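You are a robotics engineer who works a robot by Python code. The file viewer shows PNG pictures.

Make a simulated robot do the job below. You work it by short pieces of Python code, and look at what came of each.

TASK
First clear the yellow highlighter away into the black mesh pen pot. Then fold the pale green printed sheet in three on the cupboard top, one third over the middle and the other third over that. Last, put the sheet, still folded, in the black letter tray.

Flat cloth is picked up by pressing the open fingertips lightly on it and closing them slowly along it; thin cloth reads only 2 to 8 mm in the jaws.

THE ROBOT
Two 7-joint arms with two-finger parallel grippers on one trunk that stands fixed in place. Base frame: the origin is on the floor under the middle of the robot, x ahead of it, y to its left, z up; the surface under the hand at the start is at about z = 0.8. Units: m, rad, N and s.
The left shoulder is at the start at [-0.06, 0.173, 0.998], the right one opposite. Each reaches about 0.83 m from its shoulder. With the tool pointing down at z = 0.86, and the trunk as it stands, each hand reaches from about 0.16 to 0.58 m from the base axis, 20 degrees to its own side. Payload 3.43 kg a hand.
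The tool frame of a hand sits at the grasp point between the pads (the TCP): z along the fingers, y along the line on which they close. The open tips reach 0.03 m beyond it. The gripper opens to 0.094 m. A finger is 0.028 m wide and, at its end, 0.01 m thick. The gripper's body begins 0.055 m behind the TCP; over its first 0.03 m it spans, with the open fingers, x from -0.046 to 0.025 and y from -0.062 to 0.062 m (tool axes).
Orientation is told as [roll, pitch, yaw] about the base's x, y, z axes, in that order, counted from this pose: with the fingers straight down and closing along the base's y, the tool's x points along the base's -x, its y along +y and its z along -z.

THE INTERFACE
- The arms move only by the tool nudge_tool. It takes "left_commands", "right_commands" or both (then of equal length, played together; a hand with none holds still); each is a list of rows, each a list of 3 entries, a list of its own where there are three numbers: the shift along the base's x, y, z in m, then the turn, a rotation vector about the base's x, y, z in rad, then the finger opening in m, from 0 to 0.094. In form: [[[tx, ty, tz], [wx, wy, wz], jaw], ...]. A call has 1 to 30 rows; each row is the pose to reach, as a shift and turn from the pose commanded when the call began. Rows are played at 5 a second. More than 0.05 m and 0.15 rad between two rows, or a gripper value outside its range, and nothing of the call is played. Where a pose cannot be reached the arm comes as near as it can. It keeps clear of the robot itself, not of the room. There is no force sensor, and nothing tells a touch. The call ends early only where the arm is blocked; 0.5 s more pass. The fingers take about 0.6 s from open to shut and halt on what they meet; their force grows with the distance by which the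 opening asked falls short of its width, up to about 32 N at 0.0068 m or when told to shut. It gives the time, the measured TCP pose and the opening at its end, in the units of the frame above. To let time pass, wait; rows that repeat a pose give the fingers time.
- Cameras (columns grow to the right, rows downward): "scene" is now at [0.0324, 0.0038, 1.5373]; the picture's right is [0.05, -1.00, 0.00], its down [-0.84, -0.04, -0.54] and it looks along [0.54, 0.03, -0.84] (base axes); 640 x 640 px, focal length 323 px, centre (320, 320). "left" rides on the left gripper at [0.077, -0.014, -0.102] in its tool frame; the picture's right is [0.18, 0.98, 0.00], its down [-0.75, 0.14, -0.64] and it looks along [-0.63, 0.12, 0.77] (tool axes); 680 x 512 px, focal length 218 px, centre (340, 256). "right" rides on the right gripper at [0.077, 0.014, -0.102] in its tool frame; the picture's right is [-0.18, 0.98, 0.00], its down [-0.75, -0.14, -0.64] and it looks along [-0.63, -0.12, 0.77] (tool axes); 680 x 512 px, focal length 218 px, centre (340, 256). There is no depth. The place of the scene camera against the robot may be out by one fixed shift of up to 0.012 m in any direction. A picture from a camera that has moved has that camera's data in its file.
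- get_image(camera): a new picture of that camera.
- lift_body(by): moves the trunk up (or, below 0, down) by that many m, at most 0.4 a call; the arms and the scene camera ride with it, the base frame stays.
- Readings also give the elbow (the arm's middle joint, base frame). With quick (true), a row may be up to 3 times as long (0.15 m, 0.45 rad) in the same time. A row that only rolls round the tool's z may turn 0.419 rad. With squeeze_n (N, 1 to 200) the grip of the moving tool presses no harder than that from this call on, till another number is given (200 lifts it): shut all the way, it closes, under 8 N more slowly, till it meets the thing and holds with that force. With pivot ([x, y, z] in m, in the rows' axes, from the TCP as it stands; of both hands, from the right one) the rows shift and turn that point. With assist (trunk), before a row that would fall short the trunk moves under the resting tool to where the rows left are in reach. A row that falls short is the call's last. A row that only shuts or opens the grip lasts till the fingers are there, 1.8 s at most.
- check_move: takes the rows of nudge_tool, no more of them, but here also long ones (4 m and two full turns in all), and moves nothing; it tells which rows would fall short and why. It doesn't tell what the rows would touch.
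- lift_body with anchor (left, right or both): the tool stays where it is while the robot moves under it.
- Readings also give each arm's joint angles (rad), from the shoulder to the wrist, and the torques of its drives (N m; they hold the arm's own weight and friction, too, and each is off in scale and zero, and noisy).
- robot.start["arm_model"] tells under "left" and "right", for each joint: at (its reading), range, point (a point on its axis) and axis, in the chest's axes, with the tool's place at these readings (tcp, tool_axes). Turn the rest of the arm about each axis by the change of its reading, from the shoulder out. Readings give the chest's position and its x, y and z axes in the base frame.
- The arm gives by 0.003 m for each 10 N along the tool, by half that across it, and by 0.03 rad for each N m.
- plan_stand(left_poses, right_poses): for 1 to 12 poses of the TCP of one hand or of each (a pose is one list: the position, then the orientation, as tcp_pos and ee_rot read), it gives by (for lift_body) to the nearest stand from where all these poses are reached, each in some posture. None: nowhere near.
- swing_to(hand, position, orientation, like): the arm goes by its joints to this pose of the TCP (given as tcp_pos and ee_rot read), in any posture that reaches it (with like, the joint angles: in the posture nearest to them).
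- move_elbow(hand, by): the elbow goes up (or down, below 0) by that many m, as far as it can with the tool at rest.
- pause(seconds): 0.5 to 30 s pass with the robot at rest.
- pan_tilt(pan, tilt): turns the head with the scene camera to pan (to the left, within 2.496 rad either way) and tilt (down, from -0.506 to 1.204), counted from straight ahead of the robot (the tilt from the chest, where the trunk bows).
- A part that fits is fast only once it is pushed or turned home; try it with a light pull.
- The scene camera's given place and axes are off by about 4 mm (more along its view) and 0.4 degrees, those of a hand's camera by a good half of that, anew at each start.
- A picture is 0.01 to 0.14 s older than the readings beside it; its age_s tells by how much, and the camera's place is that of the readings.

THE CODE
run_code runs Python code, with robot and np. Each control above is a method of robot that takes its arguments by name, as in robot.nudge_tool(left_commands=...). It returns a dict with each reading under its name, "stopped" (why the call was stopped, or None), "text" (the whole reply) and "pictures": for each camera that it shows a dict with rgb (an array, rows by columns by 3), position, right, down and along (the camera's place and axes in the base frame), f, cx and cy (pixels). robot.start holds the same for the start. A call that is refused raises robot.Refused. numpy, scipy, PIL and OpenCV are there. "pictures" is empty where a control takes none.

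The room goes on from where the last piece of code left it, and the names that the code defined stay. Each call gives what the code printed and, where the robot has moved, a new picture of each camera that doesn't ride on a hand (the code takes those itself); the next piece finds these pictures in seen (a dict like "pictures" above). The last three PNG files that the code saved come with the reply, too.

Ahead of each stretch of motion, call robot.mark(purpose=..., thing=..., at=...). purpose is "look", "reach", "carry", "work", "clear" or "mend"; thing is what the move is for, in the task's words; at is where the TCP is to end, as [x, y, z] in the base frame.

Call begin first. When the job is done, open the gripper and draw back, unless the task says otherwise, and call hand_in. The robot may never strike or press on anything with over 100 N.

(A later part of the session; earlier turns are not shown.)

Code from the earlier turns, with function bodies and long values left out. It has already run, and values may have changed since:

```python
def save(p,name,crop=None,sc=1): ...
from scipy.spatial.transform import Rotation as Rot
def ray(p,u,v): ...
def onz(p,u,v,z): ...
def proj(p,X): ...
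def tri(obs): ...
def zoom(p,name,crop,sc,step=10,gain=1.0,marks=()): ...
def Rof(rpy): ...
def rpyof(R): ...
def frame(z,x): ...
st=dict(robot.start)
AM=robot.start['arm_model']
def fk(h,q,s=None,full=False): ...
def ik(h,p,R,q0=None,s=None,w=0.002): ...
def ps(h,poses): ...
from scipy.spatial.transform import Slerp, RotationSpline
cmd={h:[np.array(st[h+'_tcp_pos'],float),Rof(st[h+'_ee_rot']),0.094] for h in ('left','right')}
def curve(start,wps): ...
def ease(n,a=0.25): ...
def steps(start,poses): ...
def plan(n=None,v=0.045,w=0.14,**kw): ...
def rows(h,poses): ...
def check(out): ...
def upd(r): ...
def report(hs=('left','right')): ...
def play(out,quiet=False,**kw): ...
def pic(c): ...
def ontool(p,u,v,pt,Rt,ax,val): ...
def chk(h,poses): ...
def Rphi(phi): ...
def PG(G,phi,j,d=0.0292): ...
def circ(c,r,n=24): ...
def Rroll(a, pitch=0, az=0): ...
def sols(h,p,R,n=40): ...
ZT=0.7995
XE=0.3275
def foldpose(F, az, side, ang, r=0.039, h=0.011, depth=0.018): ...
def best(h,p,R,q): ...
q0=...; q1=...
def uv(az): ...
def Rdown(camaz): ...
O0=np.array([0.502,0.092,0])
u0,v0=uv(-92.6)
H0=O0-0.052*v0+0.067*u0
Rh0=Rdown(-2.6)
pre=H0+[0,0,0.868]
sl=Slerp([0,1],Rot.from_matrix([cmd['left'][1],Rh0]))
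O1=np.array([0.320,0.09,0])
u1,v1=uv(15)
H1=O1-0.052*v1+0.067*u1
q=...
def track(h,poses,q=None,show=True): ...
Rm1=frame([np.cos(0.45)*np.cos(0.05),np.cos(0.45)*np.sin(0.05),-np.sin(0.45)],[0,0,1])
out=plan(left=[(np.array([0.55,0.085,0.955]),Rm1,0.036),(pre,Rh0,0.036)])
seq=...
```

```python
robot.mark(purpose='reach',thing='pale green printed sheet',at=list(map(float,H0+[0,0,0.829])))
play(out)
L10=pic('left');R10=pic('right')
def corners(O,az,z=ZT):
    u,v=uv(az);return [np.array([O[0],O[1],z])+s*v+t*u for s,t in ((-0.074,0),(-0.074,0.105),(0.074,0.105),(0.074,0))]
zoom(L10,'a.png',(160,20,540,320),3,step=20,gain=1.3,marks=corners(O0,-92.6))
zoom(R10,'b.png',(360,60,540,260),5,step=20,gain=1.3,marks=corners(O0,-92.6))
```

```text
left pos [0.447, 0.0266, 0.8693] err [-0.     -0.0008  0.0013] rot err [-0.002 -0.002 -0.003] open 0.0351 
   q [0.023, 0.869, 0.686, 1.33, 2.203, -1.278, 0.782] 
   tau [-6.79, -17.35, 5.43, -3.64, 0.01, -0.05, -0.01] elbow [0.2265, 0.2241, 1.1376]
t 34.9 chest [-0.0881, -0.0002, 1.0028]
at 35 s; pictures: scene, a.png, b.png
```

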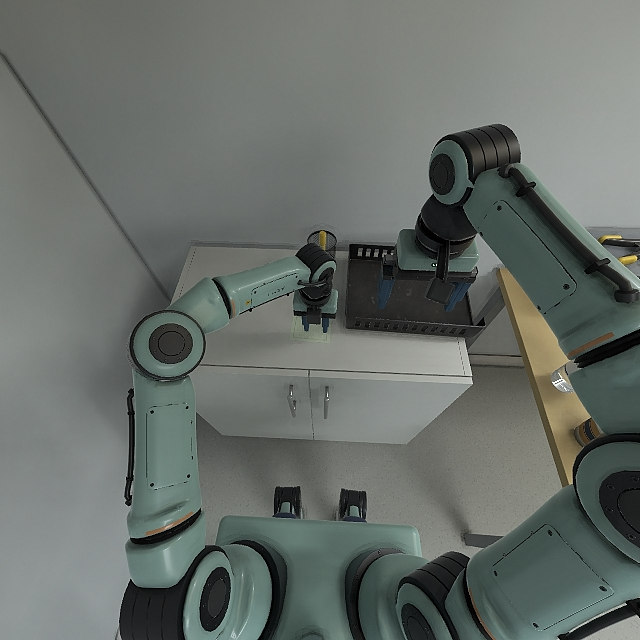

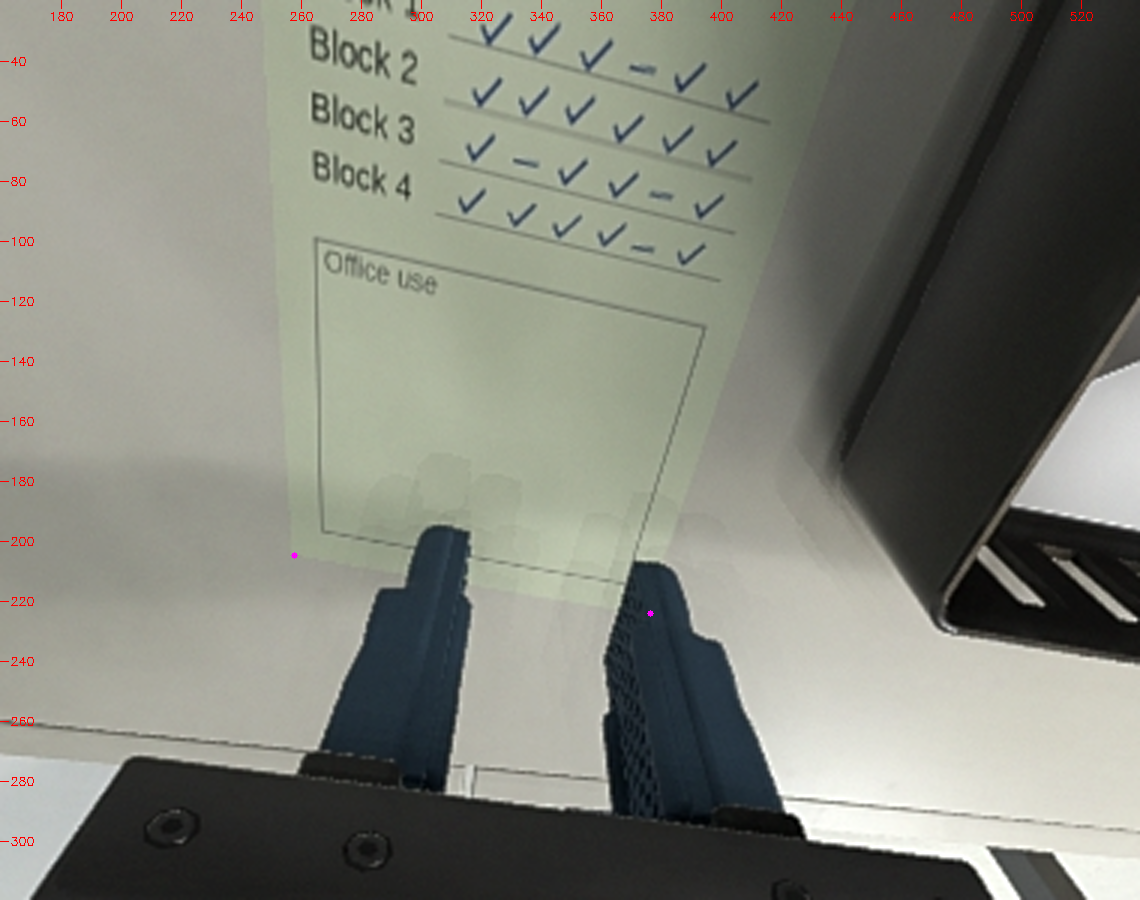

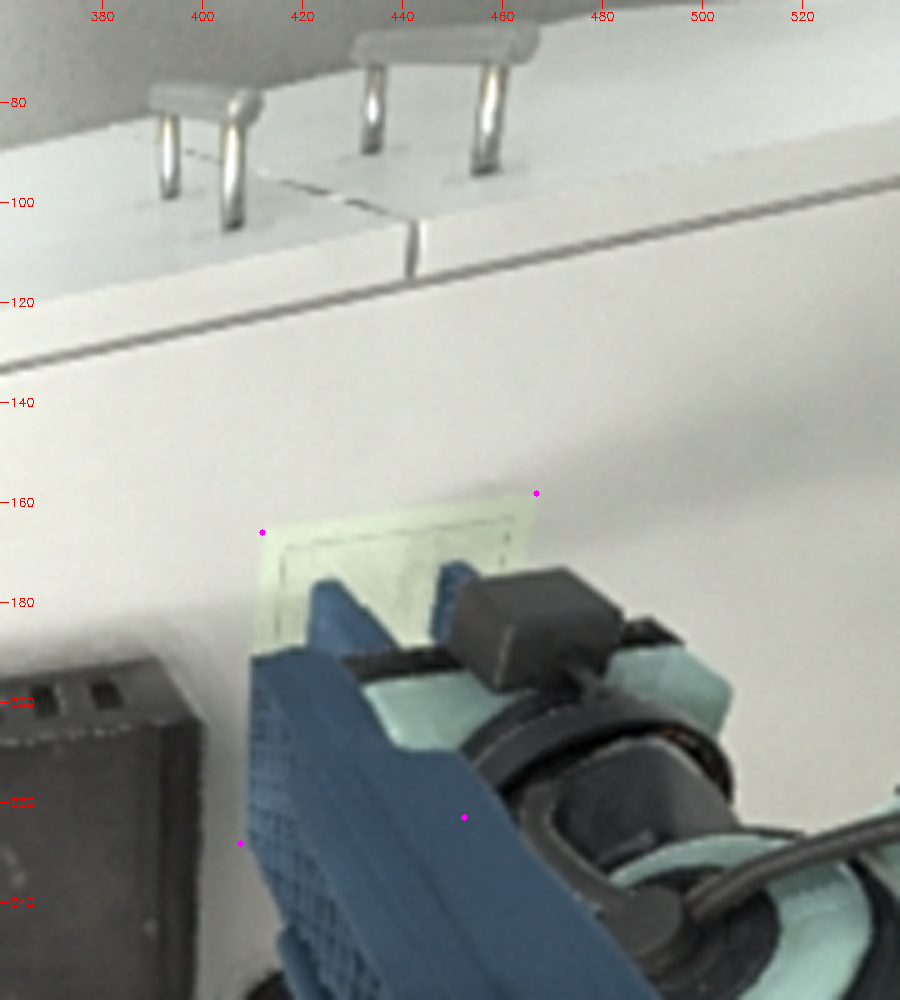

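```python
out=plan(left=[(H0+[0,0,0.8278],Rh0,0.036)],v=0.014)
play(out)
L11=pic('left')
zoom(L11,'a.png',(160,20,540,320),3,step=20,gain=1.3,marks=corners(O0,-92.6))
def wrench(h,tau0,tau1):
    q=np.array(st[h+'_joint angles']);J=np.zeros((3,7));p0_,R_=fk(h,q);tip=p0_+0.03*R_[:,2]
    for i in range(7):
        d=q.copy();d[i]+=1e-4;pp,RR=fk(h,d);J[:,i]=(pp+0.03*RR[:,2]-tip)/1e-4
    return -np.linalg.lstsq(J.T,np.array(tau1)-np.array(tau0),rcond=None)[0]
print(wrench('left',[-6.79,-17.35,5.43,-3.64,0.01,-0.05,-0.01],st['left_joint torques']))
```

```text
left pos [0.4476, 0.0272, 0.8315] err [ 0.0006 -0.0002  0.0037] rot err [-0.    -0.006 -0.001] open 0.0351 
   q [0.038, 0.92, 0.656, 1.353, 2.164, -1.206, 0.803] 
   tau [-6.27, -13.04, 3.67, -2.83, -0.07, -0.05, -0.07] elbow [0.2369, 0.2251, 1.1195]
t 36.2 chest [-0.0888, 0.001, 1.0032]
[-1.41019456  1.79005707  8.90272627]
at 36 s; pictures: scene, a.png
```

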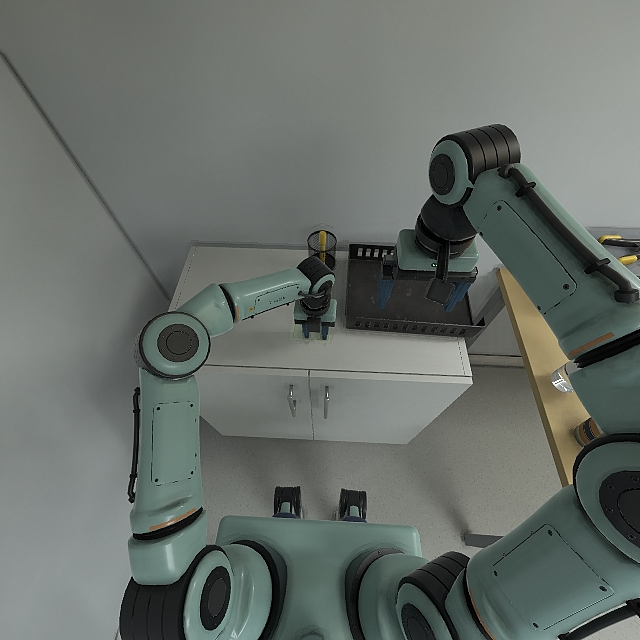

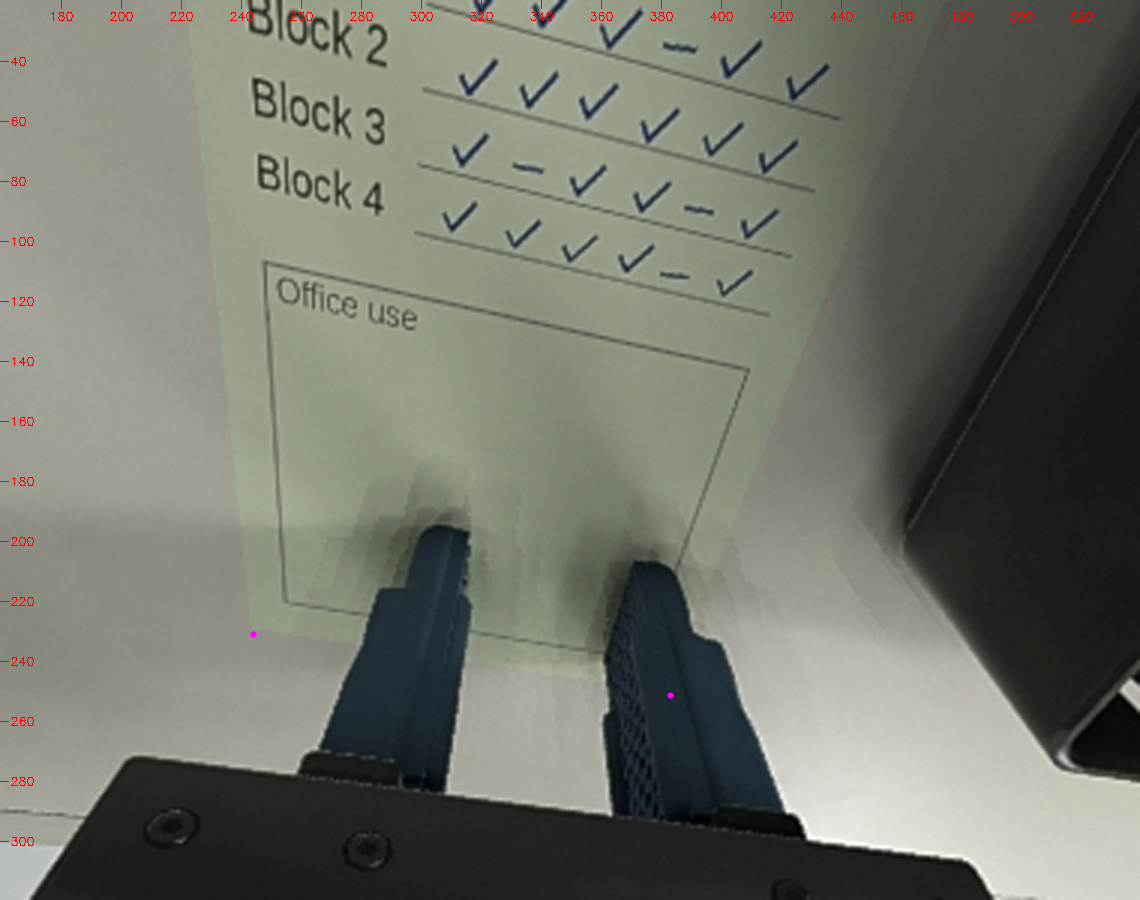

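```python
zc=0.8288
wps=[(H0+(H1-H0)*f+[0,0,zc],Rdown(-2.6+107.6*f),0.036) for f in (0.03,0.35,0.7,1.0)]
out=plan(left=wps,w=0.12);check(out)
robot.mark(purpose='work',thing='pale green printed sheet',at=list(map(float,wps[-1][0])))
play(out)
L12=pic('left');R12=pic('right');S12=pic('scene')
zoom(L12,'a.png',(160,0,540,320),3,step=20,gain=1.3,marks=corners(O1,15))
zoom(R12,'b.png',(400,40,580,200),5,step=20,gain=1.3,marks=corners(O1,15))
zoom(S12,'c.png',(230,290,350,410),7,step=10,gain=1.3,marks=corners(O1,15))
```

```text
20 rows: every row is in reach
left pos [0.3992, 0.0573, 0.8309] err [0.001  0.0002 0.0021] rot err [ 0.001 -0.004  0.001] open 0.0349 
   q [-0.084, 0.686, 0.325, 1.646, 2.402, -0.951, 2.623] 
   tau [-6.15, -12.88, 2.92, -3.23, 0.07, -0.27, 0.0] elbow [0.2024, 0.2253, 1.1865]
t 40.6 chest [-0.0884, 0.0011, 1.0031]
at 41 s; pictures: scene, a.png, b.png, c.png
```

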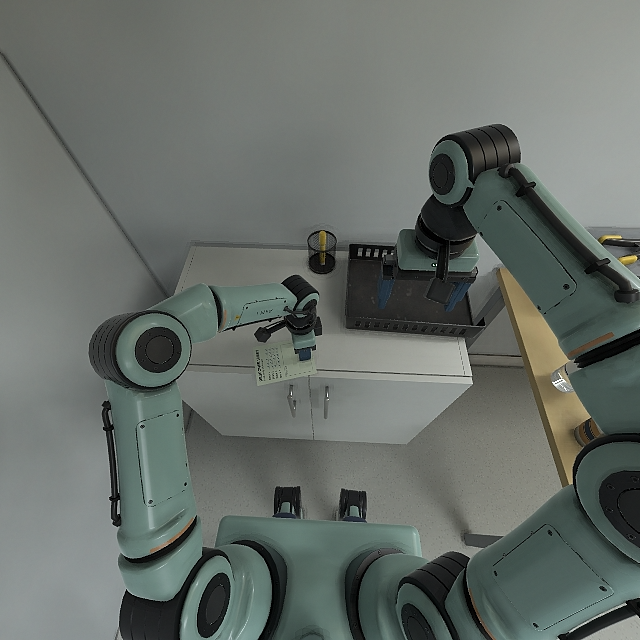

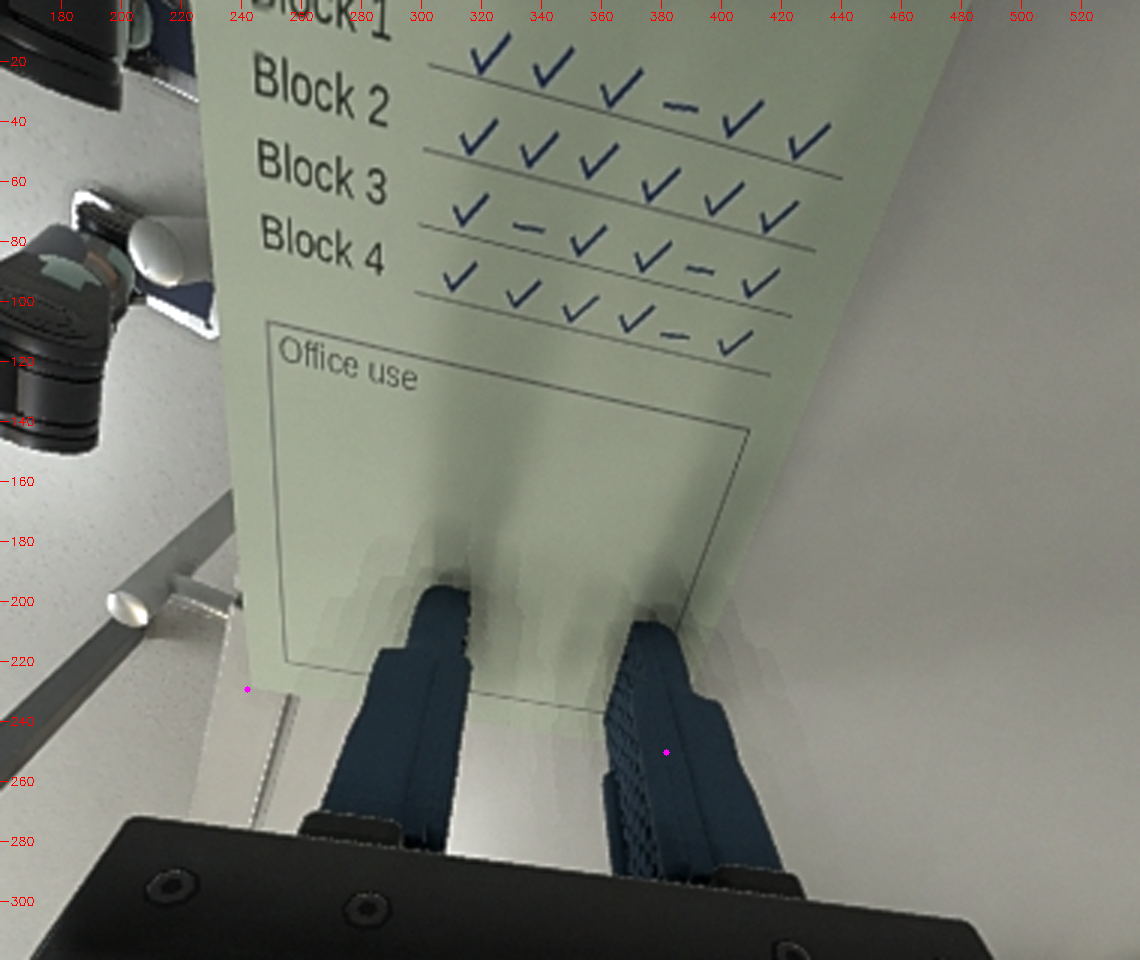

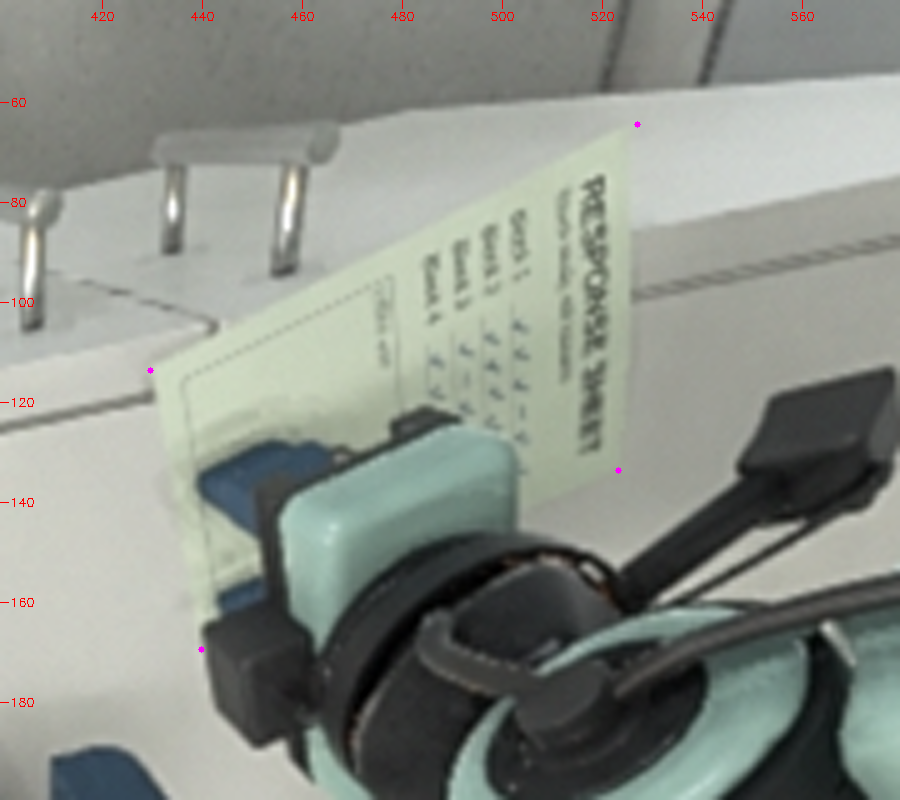

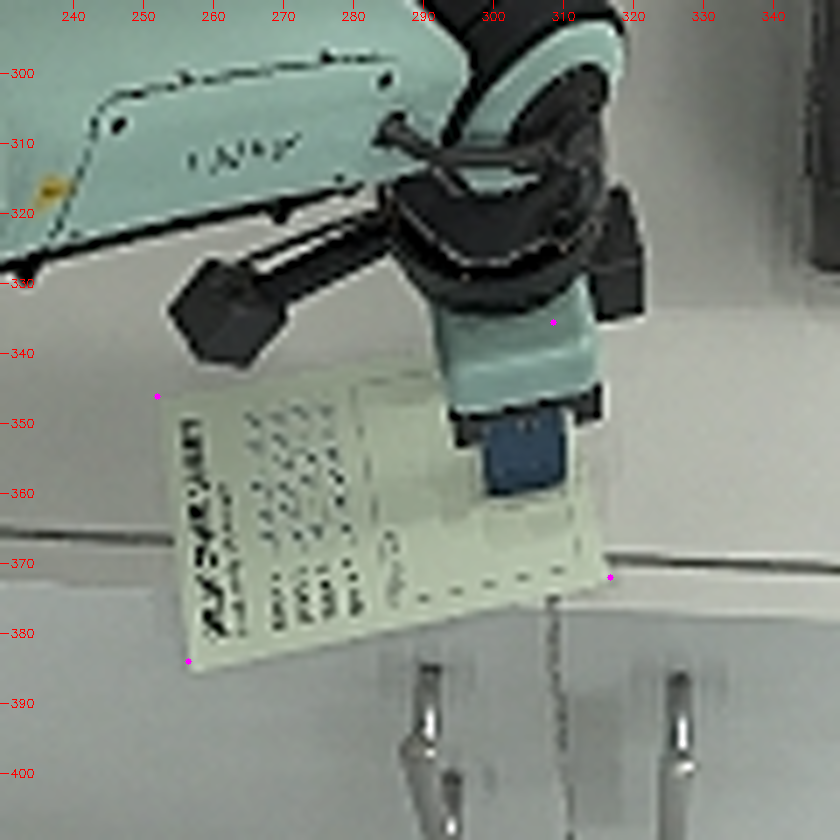

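```python
from scipy.spatial import cKDTree
def box(lo,hi,d=0.006):
    g=[np.linspace(a,b,max(2,int(np.ceil((b-a)/d))+1)) for a,b in zip(lo,hi)]
    P=np.array(np.meshgrid(*g)).reshape(3,-1).T
    m=np.zeros(len(P),bool)
    for i in range(3): m|=(P[:,i]==g[i][0])|(P[:,i]==g[i][-1])
    return P[m]
def handpts(h,p,R,j,part=None):
    cy=-0.014 if h=='left' else 0.014
    F=[box([-0.014,j/2,0.005],[0.014,j/2+0.010,0.03],0.004),box([-0.014,-j/2-0.010,0.005],[0.014,-j/2,0.03],0.004),
       box([-0.015,j/2,-0.055],[0.015,j/2+0.018,0.005]),box([-0.015,-j/2-0.018,-0.055],[0.015,-j/2,0.005])]
    B=[box([-0.046,-0.064,-0.085],[0.025,0.064,-0.055]),box([-0.03,-0.064,-0.12],[0.028,0.064,-0.085]),box([-0.06,-0.025,-0.125],[-0.03,0.025,-0.09]),box([-0.042,-0.042,-0.25],[0.042,0.042,-0.12],0.012),
       box([0.055,cy-0.025,-0.135],[0.11,cy+0.025,-0.085]),box([0.03,cy-0.01,-0.16],[0.08,cy+0.01,-0.12])]
    P=np.vstack({None:F+B,'f':F,'b':B}[part]);return P@R.T+p
def dbox(P,lo,hi):
    d=np.maximum(np.array(lo)-P,P-np.array(hi));return np.where((d<0).all(1),d.max(1),np.linalg.norm(np.maximum(d,0),axis=1)).min()
ZT=0.8
CUP=([XE,-0.36,0],[0.752,0.437,ZT]);TRAY=([0.455,-0.385,ZT],[0.72,-0.045,0.868]);HND=([0.29,-0.02,0.55],[XE,0.1,0.72])
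def clear(out,show=True):
    n=len(next(iter(out.values())));res=[]
    for i in range(n):
        P={h:handpts(h,*(out[h][i] if h in out else cmd[h])) for h in ('left','right')}
        dh=cKDTree(P['left']).query(P['right'])[0].min()
        res.append([dh]+[min(dbox(P[h],*B) for h in out) for B in (CUP,TRAY,HND)])
    res=np.array(res)
    if show: print('clear mm hands',(res[:,0]*1000).round().astype(int).tolist(),'\n cupboard',(res[:,1]*1000).round().astype(int).tolist(),'tray',res[:,2].min().round(3),'handles',res[:,3].min().round(3))
    return res
F1=O1+0.0247*v1
pp,Rp=foldpose(F1,15,1,0);pp[2]=0.8002
print(pp)
pre=pp-0.027*u1
wps=[(np.array([0.30,-0.02,0.99]),frame([0.35,0.55,-0.75],[-0.7,0.7,0]),0.06),(np.array([0.272,0.085,0.875]),frame([0.72,0.6,-0.33],[-0.6,0.75,0]),0.035),(pre,Rp,0.028)]
out=plan(right=wps);check(out);clear(out);track('right',out['right'])
```

```text
[0.29192212 0.14842365 0.8002    ]
19 rows: right hand would fall short: row 12, 13, 14, 15, 16, 17, 18, 19 (row 12: joint 4 at its end (1 is at the shoulder); short by 0.024 m and 0.087 rad; the last pose is in reach with the trunk moved by -0.05 m; with assist the robot looks for a place from which the rows are in reach)
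clear mm hands [94, 87, 78, 66, 54, 42, 32, 25, 24, 19, 7, 12, 34, 48, 62, 77, 88, 94, 95] 
 cupboard [309, 298, 283, 262, 239, 215, 191, 168, 145, 121, 97, 74, 55, 41, 32, 30, 29, 29, 29] tray 0.166 handles 0.058
[-0.39  0.14  0.08  1.38 -0.37  1.63  0.44] 0.0 [ 0.06 -0.25  1.29]
[-0.38  0.12  0.07  1.43 -0.33  1.57  0.48] 0.0 [ 0.05 -0.25  1.29]
[-0.37  0.09  0.06  1.51 -0.28  1.47  0.54] 0.0 [ 0.04 -0.26  1.29]
[-0.36  0.05  0.05  1.62 -0.21  1.34  0.61] 0.0 [ 0.03 -0.26  1.3 ]
[-0.35  0.01  0.04  1.75 -0.14  1.17  0.67] 0.0 [ 0.02 -0.27  1.3 ]
[-0.34 -0.02  0.03  1.88 -0.07  0.99  0.73] 0.0 [ 0.01 -0.27  1.3 ]
[-0.34 -0.04  0.03  2.01  0.01  0.8   0.77] 0.0 [ 0.01 -0.28  1.3 ]
[-0.34 -0.05  0.02  2.14  0.1   0.59  0.79] 0.0 [ 0.01 -0.28  1.3 ]
[-0.35 -0.03  0.01  2.27  0.27  0.36  0.72] 0.0 [ 0.01 -0.27  1.3 ]
[-0.31  0.02  0.09  2.41  1.33  0.11 -0.3 ] 0.0003 [ 0.03 -0.27  1.3 ]
[-0.85  0.17 -0.44  2.54  2.73  0.4  -1.64] 0.0005 [ 0.05 -0.23  1.3 ]
[-0.98  0.41 -0.53  2.54  2.83  0.71 -1.62] 0.0153 [ 0.09 -0.16  1.29]
[-1.63  1.33 -1.23  2.54  2.83  1.3  -0.69] 0.0215 [-0.02  0.1   1.16]
[-1.98  2.03 -1.43  2.54  2.83  1.2   0.15] 0.0155 [-0.15  0.14  0.97]
[-2.15  2.03 -1.31  2.47  2.83  0.85  0.28] 0.0214 [-0.19  0.12  0.96]
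[-2.22  2.03 -1.23  2.36  2.83  0.56  0.38] 0.024 [-0.21  0.11  0.96]
[-2.22  2.03 -1.19  2.26  2.83  0.35  0.45] 0.025 [-0.21  0.11  0.96]
[-2.22  2.03 -1.16  2.18  2.83  0.2   0.5 ] 0.0255 [-0.21  0.11  0.96]
[-2.22  2.03 -1.14  2.14  2.83  0.11  0.52] 0.0255 [-0.21  0.11  0.96]
at 41 s; pictures: scene
```

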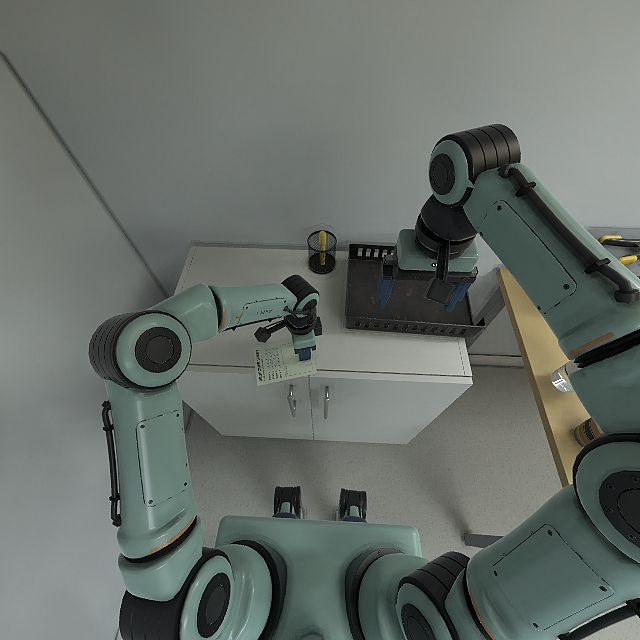

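```python
qn=np.array([0.24,1.87,0.84,2.11,-0.62,-1.83,0.04])
for nm,p in (('pinch',pp),('back22',pp-0.022*u1),('back27',pre),('side',pp+0.03*v1+0.005*u1)):
    q,m=best('right',p,Rp,qn);print(nm,q.round(2),round(m,2),ps('right',[(p,Rp)]))
q0=np.array(st['right_joint angles']);q1,_=best('right',pp-0.023*u1,Rp,qn)
o=[]
for f in np.linspace(0,1,16):
    p,R,P=fk('right',q0+(q1-q0)*f,full=True);o.append((p,R,0.03));print(p.round(3),R[:,2].round(2),R[:,0].round(2),'elb',P[3].round(2),'wr',P[5].round(2))
clear({'right':o});
```

```text
pinch [ 0.24  1.87  0.84  2.12 -0.62 -1.84  0.03] 0.17 by: 0.0
back22 [ 0.27  1.92  0.82  2.17 -0.68 -1.87 -0.03] 0.13 by: -0.1
back27 [ 0.27  1.93  0.82  2.18 -0.7  -1.88 -0.04] 0.13 by: -0.1
side [ 0.13  1.88  0.86  2.03 -0.56 -1.86  0.06] 0.14 by: 0.0
[ 0.337 -0.138  1.145] [ 0.  0. -1.] [-1. -0. -0.] elb [ 0.06 -0.25  1.29] wr [ 0.34 -0.14  1.35]
[ 0.381 -0.095  1.087] [ 0.07  0.04 -1.  ] [-0.99 -0.1  -0.07] elb [ 0.1  -0.23  1.28] wr [ 0.37 -0.1   1.29]
[ 0.414 -0.052  1.025] [ 0.12  0.11 -0.99] [-0.97 -0.19 -0.14] elb [ 0.13 -0.22  1.26] wr [ 0.39 -0.07  1.23]
[ 0.433 -0.007  0.964] [ 0.17  0.2  -0.97] [-0.94 -0.26 -0.21] elb [ 0.16 -0.21  1.24] wr [ 0.4  -0.05  1.16]
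[0.439 0.038 0.906] [ 0.19  0.32 -0.93] [-0.91 -0.3  -0.29] elb [ 0.18 -0.2   1.21] wr [ 0.4  -0.03  1.1 ]
[0.433 0.082 0.855] [ 0.21  0.44 -0.87] [-0.88 -0.31 -0.37] elb [ 0.21 -0.19  1.18] wr [ 0.39 -0.01  1.03]
[0.418 0.124 0.813] [ 0.22  0.57 -0.79] [-0.85 -0.29 -0.44] elb [ 0.23 -0.19  1.15] wr [0.37 0.01 0.98]
[0.396 0.162 0.783] [ 0.23  0.69 -0.68] [-0.84 -0.22 -0.5 ] elb [ 0.24 -0.19  1.11] wr [0.35 0.02 0.92]
[0.372 0.195 0.766] [ 0.26  0.79 -0.55] [-0.83 -0.11 -0.55] elb [ 0.26 -0.19  1.08] wr [0.32 0.03 0.88]
[0.347 0.219 0.759] [ 0.31  0.86 -0.4 ] [-0.83  0.04 -0.56] elb [ 0.26 -0.18  1.04] wr [0.28 0.04 0.84]
[0.326 0.234 0.763] [ 0.39  0.89 -0.25] [-0.81  0.21 -0.54] elb [ 0.27 -0.18  1.  ] wr [0.25 0.05 0.81]
[0.309 0.238 0.773] [ 0.5   0.86 -0.11] [-0.78  0.39 -0.48] elb [ 0.26 -0.18  0.96] wr [0.21 0.06 0.8 ]
[0.297 0.23  0.785] [ 0.63  0.78 -0.  ] [-0.72  0.58 -0.38] elb [ 0.26 -0.18  0.92] wr [0.17 0.07 0.79]
[0.288 0.21  0.795] [0.76 0.65 0.06] [-0.61  0.75 -0.26] elb [ 0.24 -0.18  0.88] wr [0.13 0.08 0.78]
[0.281 0.18  0.801] [0.88 0.47 0.06] [-0.46  0.88 -0.12] elb [ 0.23 -0.18  0.85] wr [0.1  0.08 0.79]
[0.27  0.142 0.8  ] [0.97 0.26 0.  ] [-0.26  0.97  0.  ] elb [ 0.21 -0.18  0.81] wr [0.07 0.09 0.8 ]
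clear mm hands [125, 69, 6, 1, 0, 0, 0, 1, 1, 11, 48, 74, 79, 85, 91, 94] 
 cupboard [315, 255, 191, 128, 68, 15, -27, -58, -66, -52, -41, -17, -6, 2, 11, 25] tray 0.048 handles 0.011
at 41 s; pictures: scene
```

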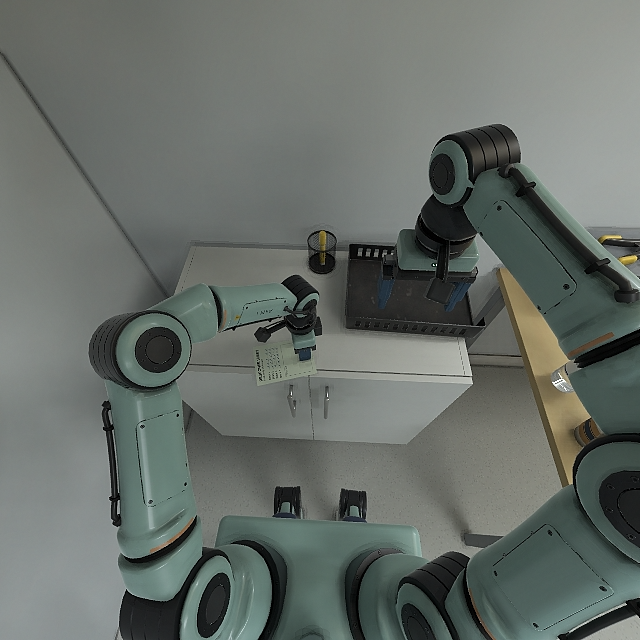

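```python
def WP(w,z,x,j):
    R=frame(z,x);return (np.array(w)+0.204*R[:,2],R,j)
Rpre=frame(uv(27)[0],uv(27)[1]);ppre=pp+np.array([-0.010,0.040,0])
wps=[WP([0.285,-0.13,1.16],[-0.03,0.5,-0.86],[-1,0,0],0.07),WP([0.205,-0.035,0.925],[0.18,0.9,-0.38],[-1,0.15,-0.1],0.04),WP([0.135,0.055,0.812],[0.68,0.72,-0.05],[-0.7,0.7,0],0.03),(ppre,Rpre,0.028)]
out=plan(right=wps);check(out);clear(out);track('right',out['right'])
print(chk('right',[(p,R) for p,R,j in out['right'][::2]]+[(ppre,Rpre),(pp,Rp)]+[foldpose(F1,15,1,a) for a in (30,60,90,120,150,180)]))
```

```text
25 rows: every row is in reach
clear mm hands [92, 84, 76, 66, 62, 48, 40, 44, 47, 44, 39, 39, 42, 48, 55, 62, 65, 68, 73, 79, 84, 89, 92, 94, 94] 
 cupboard [306, 291, 271, 245, 216, 184, 156, 131, 109, 90, 77, 68, 54, 51, 55, 52, 43, 34, 26, 21, 17, 15, 14, 13, 12] tray 0.16 handles 0.041
[-0.39  0.14  0.08  1.4  -0.37  1.62  0.42] 0.0 [ 0.06 -0.25  1.29]
[-0.38  0.12  0.07  1.46 -0.33  1.56  0.43] 0.0 [ 0.05 -0.25  1.29]
[-0.37  0.09  0.07  1.55 -0.28  1.47  0.43] 0.0 [ 0.05 -0.26  1.29]
[-0.35  0.07  0.06  1.66 -0.21  1.36  0.42] 0.0 [ 0.04 -0.26  1.29]
[-0.34  0.05  0.06  1.77 -0.13  1.23  0.39] 0.0 [ 0.04 -0.26  1.3 ]
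[-0.32  0.06  0.05  1.89 -0.03  1.08  0.33] 0.0 [ 0.04 -0.26  1.29]
[-0.3   0.07  0.05  1.99  0.08  0.93  0.25] 0.0 [ 0.04 -0.26  1.29]
[-0.28  0.11  0.06  2.09  0.23  0.78  0.12] 0.0 [ 0.05 -0.26  1.29]
[-0.23  0.16  0.12  2.2   0.44  0.59 -0.07] 0.0 [ 0.07 -0.26  1.29]
[-0.1   0.26  0.28  2.28  0.76  0.4  -0.38] 0.0 [ 0.1  -0.26  1.27]
[ 0.34  0.51  0.83  2.34  0.83  0.08 -0.54] 0.0 [ 0.15 -0.3   1.21]
[ 0.48  0.85  1.03  2.36  0.65 -0.2  -0.52] 0.0 [ 0.2  -0.32  1.12]
[ 0.52  1.11  1.08  2.36  0.47 -0.37 -0.53] 0.0 [ 0.22 -0.33  1.04]
[ 0.55  1.32  1.09  2.35  0.31 -0.48 -0.54] 0.0 [ 0.23 -0.33  0.97]
[ 0.57  1.49  1.09  2.35  0.16 -0.62 -0.53] 0.0 [ 0.22 -0.31  0.91]
[ 0.58  1.65  1.07  2.32  0.02 -0.72 -0.51] 0.0 [ 0.21 -0.3   0.87]
[ 0.6   1.79  1.06  2.29 -0.13 -0.79 -0.5 ] 0.0 [ 0.19 -0.28  0.83]
[ 0.61  1.92  1.05  2.24 -0.28 -0.84 -0.48] 0.0 [ 0.17 -0.27  0.79]
[ 0.63  2.03  1.04  2.2  -0.43 -0.89 -0.44] 0.0 [ 0.16 -0.25  0.77]
[ 0.57  2.03  1.    2.17 -0.58 -1.01 -0.29] 0.0 [ 0.16 -0.24  0.77]
[ 0.51  2.03  0.97  2.15 -0.64 -1.16 -0.23] 0.0 [ 0.17 -0.22  0.77]
[ 0.46  2.03  0.95  2.14 -0.68 -1.28 -0.19] 0.0 [ 0.17 -0.21  0.78]
[ 0.43  2.03  0.94  2.12 -0.71 -1.37 -0.17] 0.0 [ 0.18 -0.2   0.78]
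[ 0.4   2.03  0.94  2.11 -0.72 -1.43 -0.15] 0.0 [ 0.18 -0.2   0.78]
[ 0.39  2.03  0.93  2.11 -0.73 -1.47 -0.14] 0.0 [ 0.18 -0.19  0.78]
right hand would fall short: row 19 (row 19: the arm would meet the robot's body; short by 0.008 m and 2.304 rad; another posture of the arm reaches the last pose; with assist the robot looks for a place from which the rows are in reach)
at 41 s; pictures: scene
```

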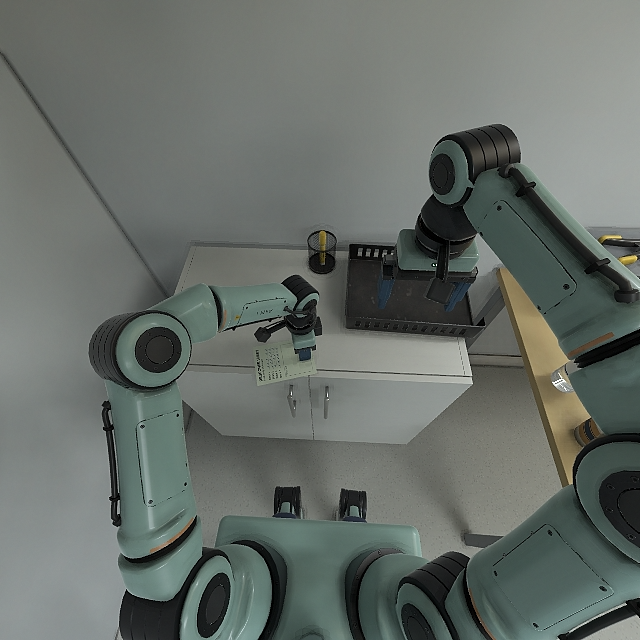

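```python
def sheetpts(O,az,s0=-0.074,s1=0.074):
    u,v=uv(az);return np.array([np.array([O[0],O[1],ZT])+s*v+t*u for s in np.linspace(s0,s1,30) for t in np.linspace(0,0.105,22)])
T=cKDTree(sheetpts(O1,15))
d=[round(T.query(handpts('right',*P))[0].min()*1000) for P in out['right']];print(d)
assert min(d)>8
robot.mark(purpose='reach',thing='pale green printed sheet',at=list(map(float,pp)))
play(out)
R13=pic('right');S13=pic('scene');L13=pic('left')
zoom(R13,'a.png',(140,60,540,330),3,step=20,gain=1.3,marks=corners(O1,15)+[[XE,y,ZT] for y in (0.1,0.15,0.2,0.25,0.3)])
zoom(S13,'c.png',(200,310,350,460),6,step=10,gain=1.3,marks=corners(O1,15))
print(chk('right',[(pp,Rp)]+[foldpose(F1,15,1,a) for a in (30,60,90,120,150,175)]))
```

```text
[323, 311, 294, 273, 248, 219, 182, 147, 116, 93, 72, 56, 44, 39, 38, 36, 35, 34, 35, 35, 33, 30, 27, 24, 22]
right pos [0.2835, 0.1889, 0.801] err [0.0016 0.0005 0.0008] rot err [-0.002 -0.001  0.002] open 0.029 
   q [-0.122, 1.538, 0.579, 2.105, 2.861, 1.831, -2.641] 
   tau [-5.06, -11.58, 6.3, 1.21, -1.07, 0.75, 0.01] elbow [0.2554, -0.1136, 0.9527]
t 46.6 chest [-0.0894, -0.0006, 1.002]
every row is in reach
at 47 s; pictures: scene, a.png, c.png
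```

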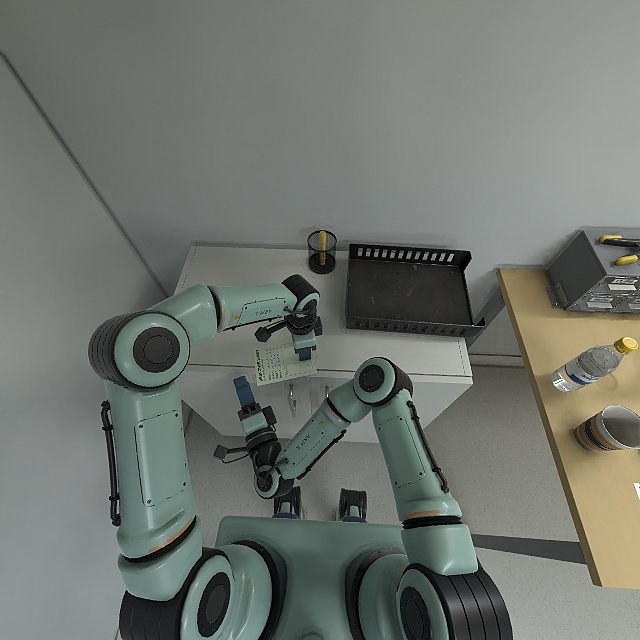

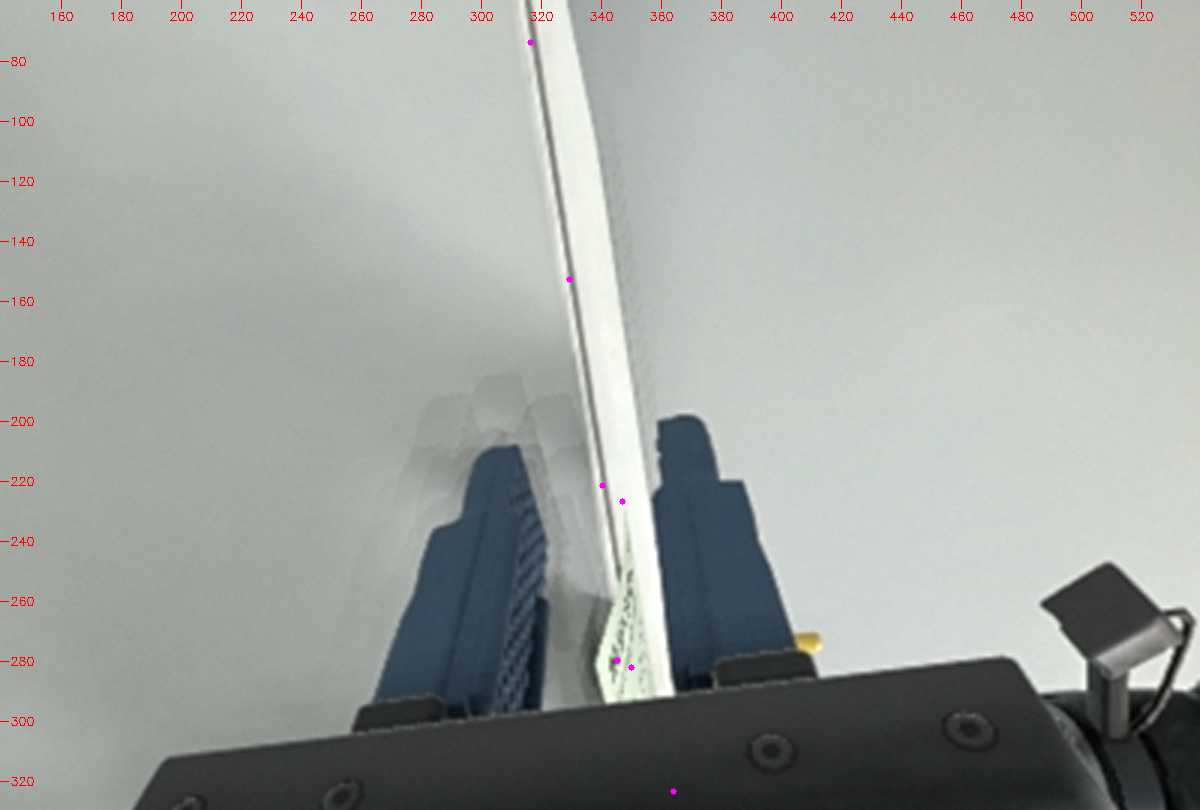

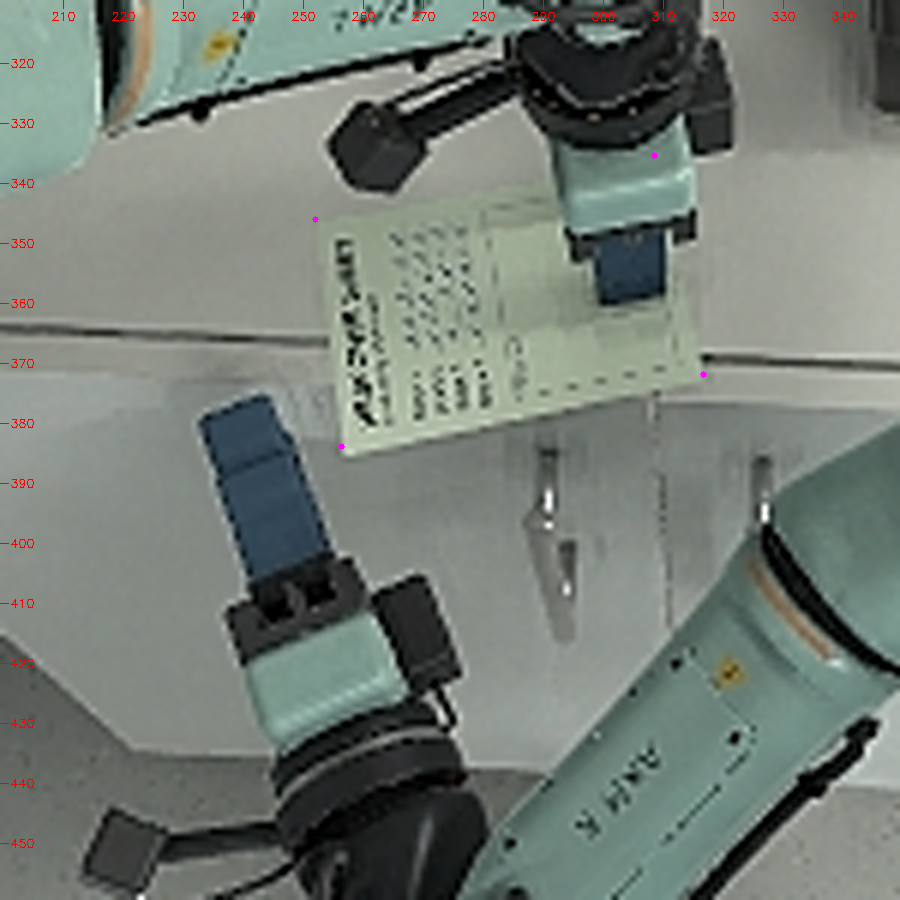

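```python
pR=np.array(st['right_tcp_pos']);RR=Rof(st['right_ee_rot']);print(RR.round(2))
for sx,uvp in ((1,(232.5,378.7)),(-1,(243.7,375))):
    X=pR+RR@np.array([0.014*sx,0.022*np.sign(RR[2,1]),0.03]);print(X.round(4),proj(S13,X).round(1),onz(S13,*uvp,X[2]).round(4))
print('edge',onz(S13,225,372.5,0.799),onz(S13,335,377.2,0.799),'gap',onz(S13,225,365,0.799),'corner',onz(S13,257.2,385.5,0.7975),onz(S13,316.5,373,0.8),onz(S13,252,346,0.8))
print(np.round(corners(O1,15),4))
cmd['right'][0]=cmd['right'][0]+np.array([0.001,0.0003,0.0005])
out=plan(right=[(pp+[-0.0005,0,-0.0008],Rp,0.022)],v=0.015,w=0.07);check(out);clear(out)
track('right',out['right']+[foldpose(F1,15,1,a) for a in (30,60,90,120,150,175)]);
```

```text
[[-0.46 -0.    0.89]
 [ 0.89  0.    0.46]
 [-0.    1.    0.  ]]
[0.3038 0.2151 0.823 ] [232.3 378. ] [0.302  0.2142 0.823 ]
[0.3166 0.1901 0.823 ] [243.8 373.4] [0.3125 0.1896 0.823 ]
edge [0.32651964 0.24310453 0.799     ] [ 0.32764866 -0.02656596  0.799     ] gap [0.34635685 0.24725203 0.799     ] corner [0.29775795 0.15944197 0.7975    ] [0.33592913 0.01893521 0.8       ] [0.40204031 0.18862111 0.8       ]
[[0.3392 0.0185 0.7995]
 [0.4406 0.0457 0.7995]
 [0.4023 0.1887 0.7995]
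 [0.3008 0.1615 0.7995]]
4 rows: every row is in reach
clear mm hands [91, 90, 87, 86] 
 cupboard [10, 7, 5, 3] tray 0.229 handles 0.041
[-0.08  1.58  0.62  2.11  2.83  1.86 -2.7 ] 0.0 [ 0.25 -0.12  0.94]
[-0.06  1.6   0.63  2.11  2.83  1.91 -2.72] 0.0 [ 0.25 -0.12  0.93]
[-0.03  1.62  0.65  2.11  2.83  1.97 -2.74] 0.0 [ 0.25 -0.13  0.92]
[ 0.03  1.68  0.7   2.11  2.76  1.98 -2.83] 0.0 [ 0.25 -0.14  0.9 ]
[ 0.16  1.75  0.83  2.17  2.65  1.91 -2.51] 0.0 [ 0.24 -0.17  0.87]
[ 0.3   1.83  0.93  2.23  2.55  1.83 -2.17] 0.0 [ 0.22 -0.2   0.84]
[ 0.45  1.93  0.99  2.29  2.46  1.71 -1.79] 0.0 [ 0.19 -0.23  0.8 ]
[ 0.61  2.03  1.02  2.32  2.4   1.56 -1.38] 0.0 [ 0.16 -0.25  0.77]
[ 0.69  2.03  0.99  2.32  2.37  1.5  -0.84] 0.0 [ 0.14 -0.27  0.76]
[ 0.73  2.03  0.95  2.3   2.34  1.47 -0.36] 0.0 [ 0.14 -0.27  0.76]
at 47 s; pictures: scene
```

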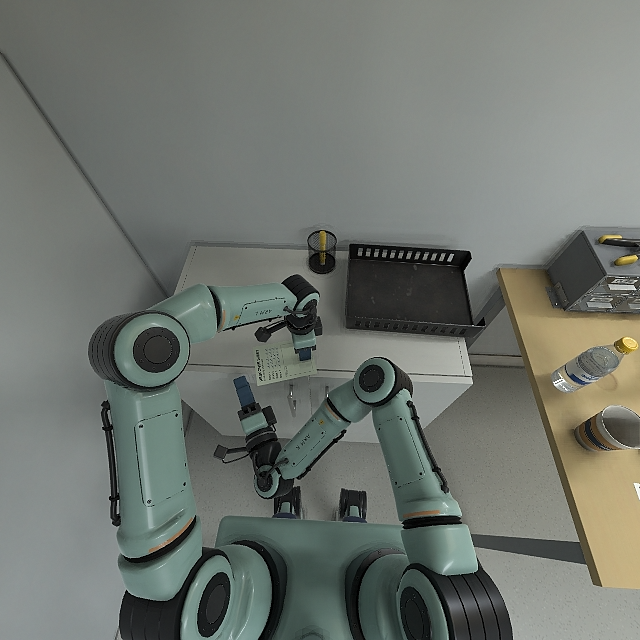

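```python
pp=pp+[-0.0008,0,-0.0008]
out=plan(right=[(pp,Rp,0.024)],v=0.013,w=0.06)
out['right']+=[(pp,Rp,0.012),(pp,Rp,0.0),(pp,Rp,0.0)]
play(out,squeeze_n=16)
def views(tag='',rc=(200,130,480,320),lc=(140,0,540,320),sc=(215,315,345,435),mk=()):
    global Rn,Sn,Ln
    Rn=pic('right');Sn=pic('scene');Ln=pic('left')
    zoom(Rn,'a.png',rc,4,step=20,gain=1.2,marks=mk)
    zoom(Ln,'b.png',lc,3,step=20,gain=1.4,marks=mk)
    zoom(Sn,'c.png',sc,7,step=10,gain=1.3,marks=mk)
    hist[tag]=(Rn,Sn,Ln,dict(st))
hist={}
views('pinch1')
```

```text
right pos [0.2913, 0.1488, 0.7985] err [ 0.0002  0.0004 -0.0009] rot err [-0.002 -0.001 -0.003] open 0.0016 
   q [-0.042, 1.616, 0.646, 2.11, 2.859, 2.011, -2.726] 
   tau [-5.21, -11.3, 5.93, 1.81, -0.99, 0.48, 0.07] elbow [0.2515, -0.128, 0.9233]
t 49.5 chest [-0.0895, -0.0006, 1.0023]
at 50 s; pictures: scene, a.png, b.png, c.png
```

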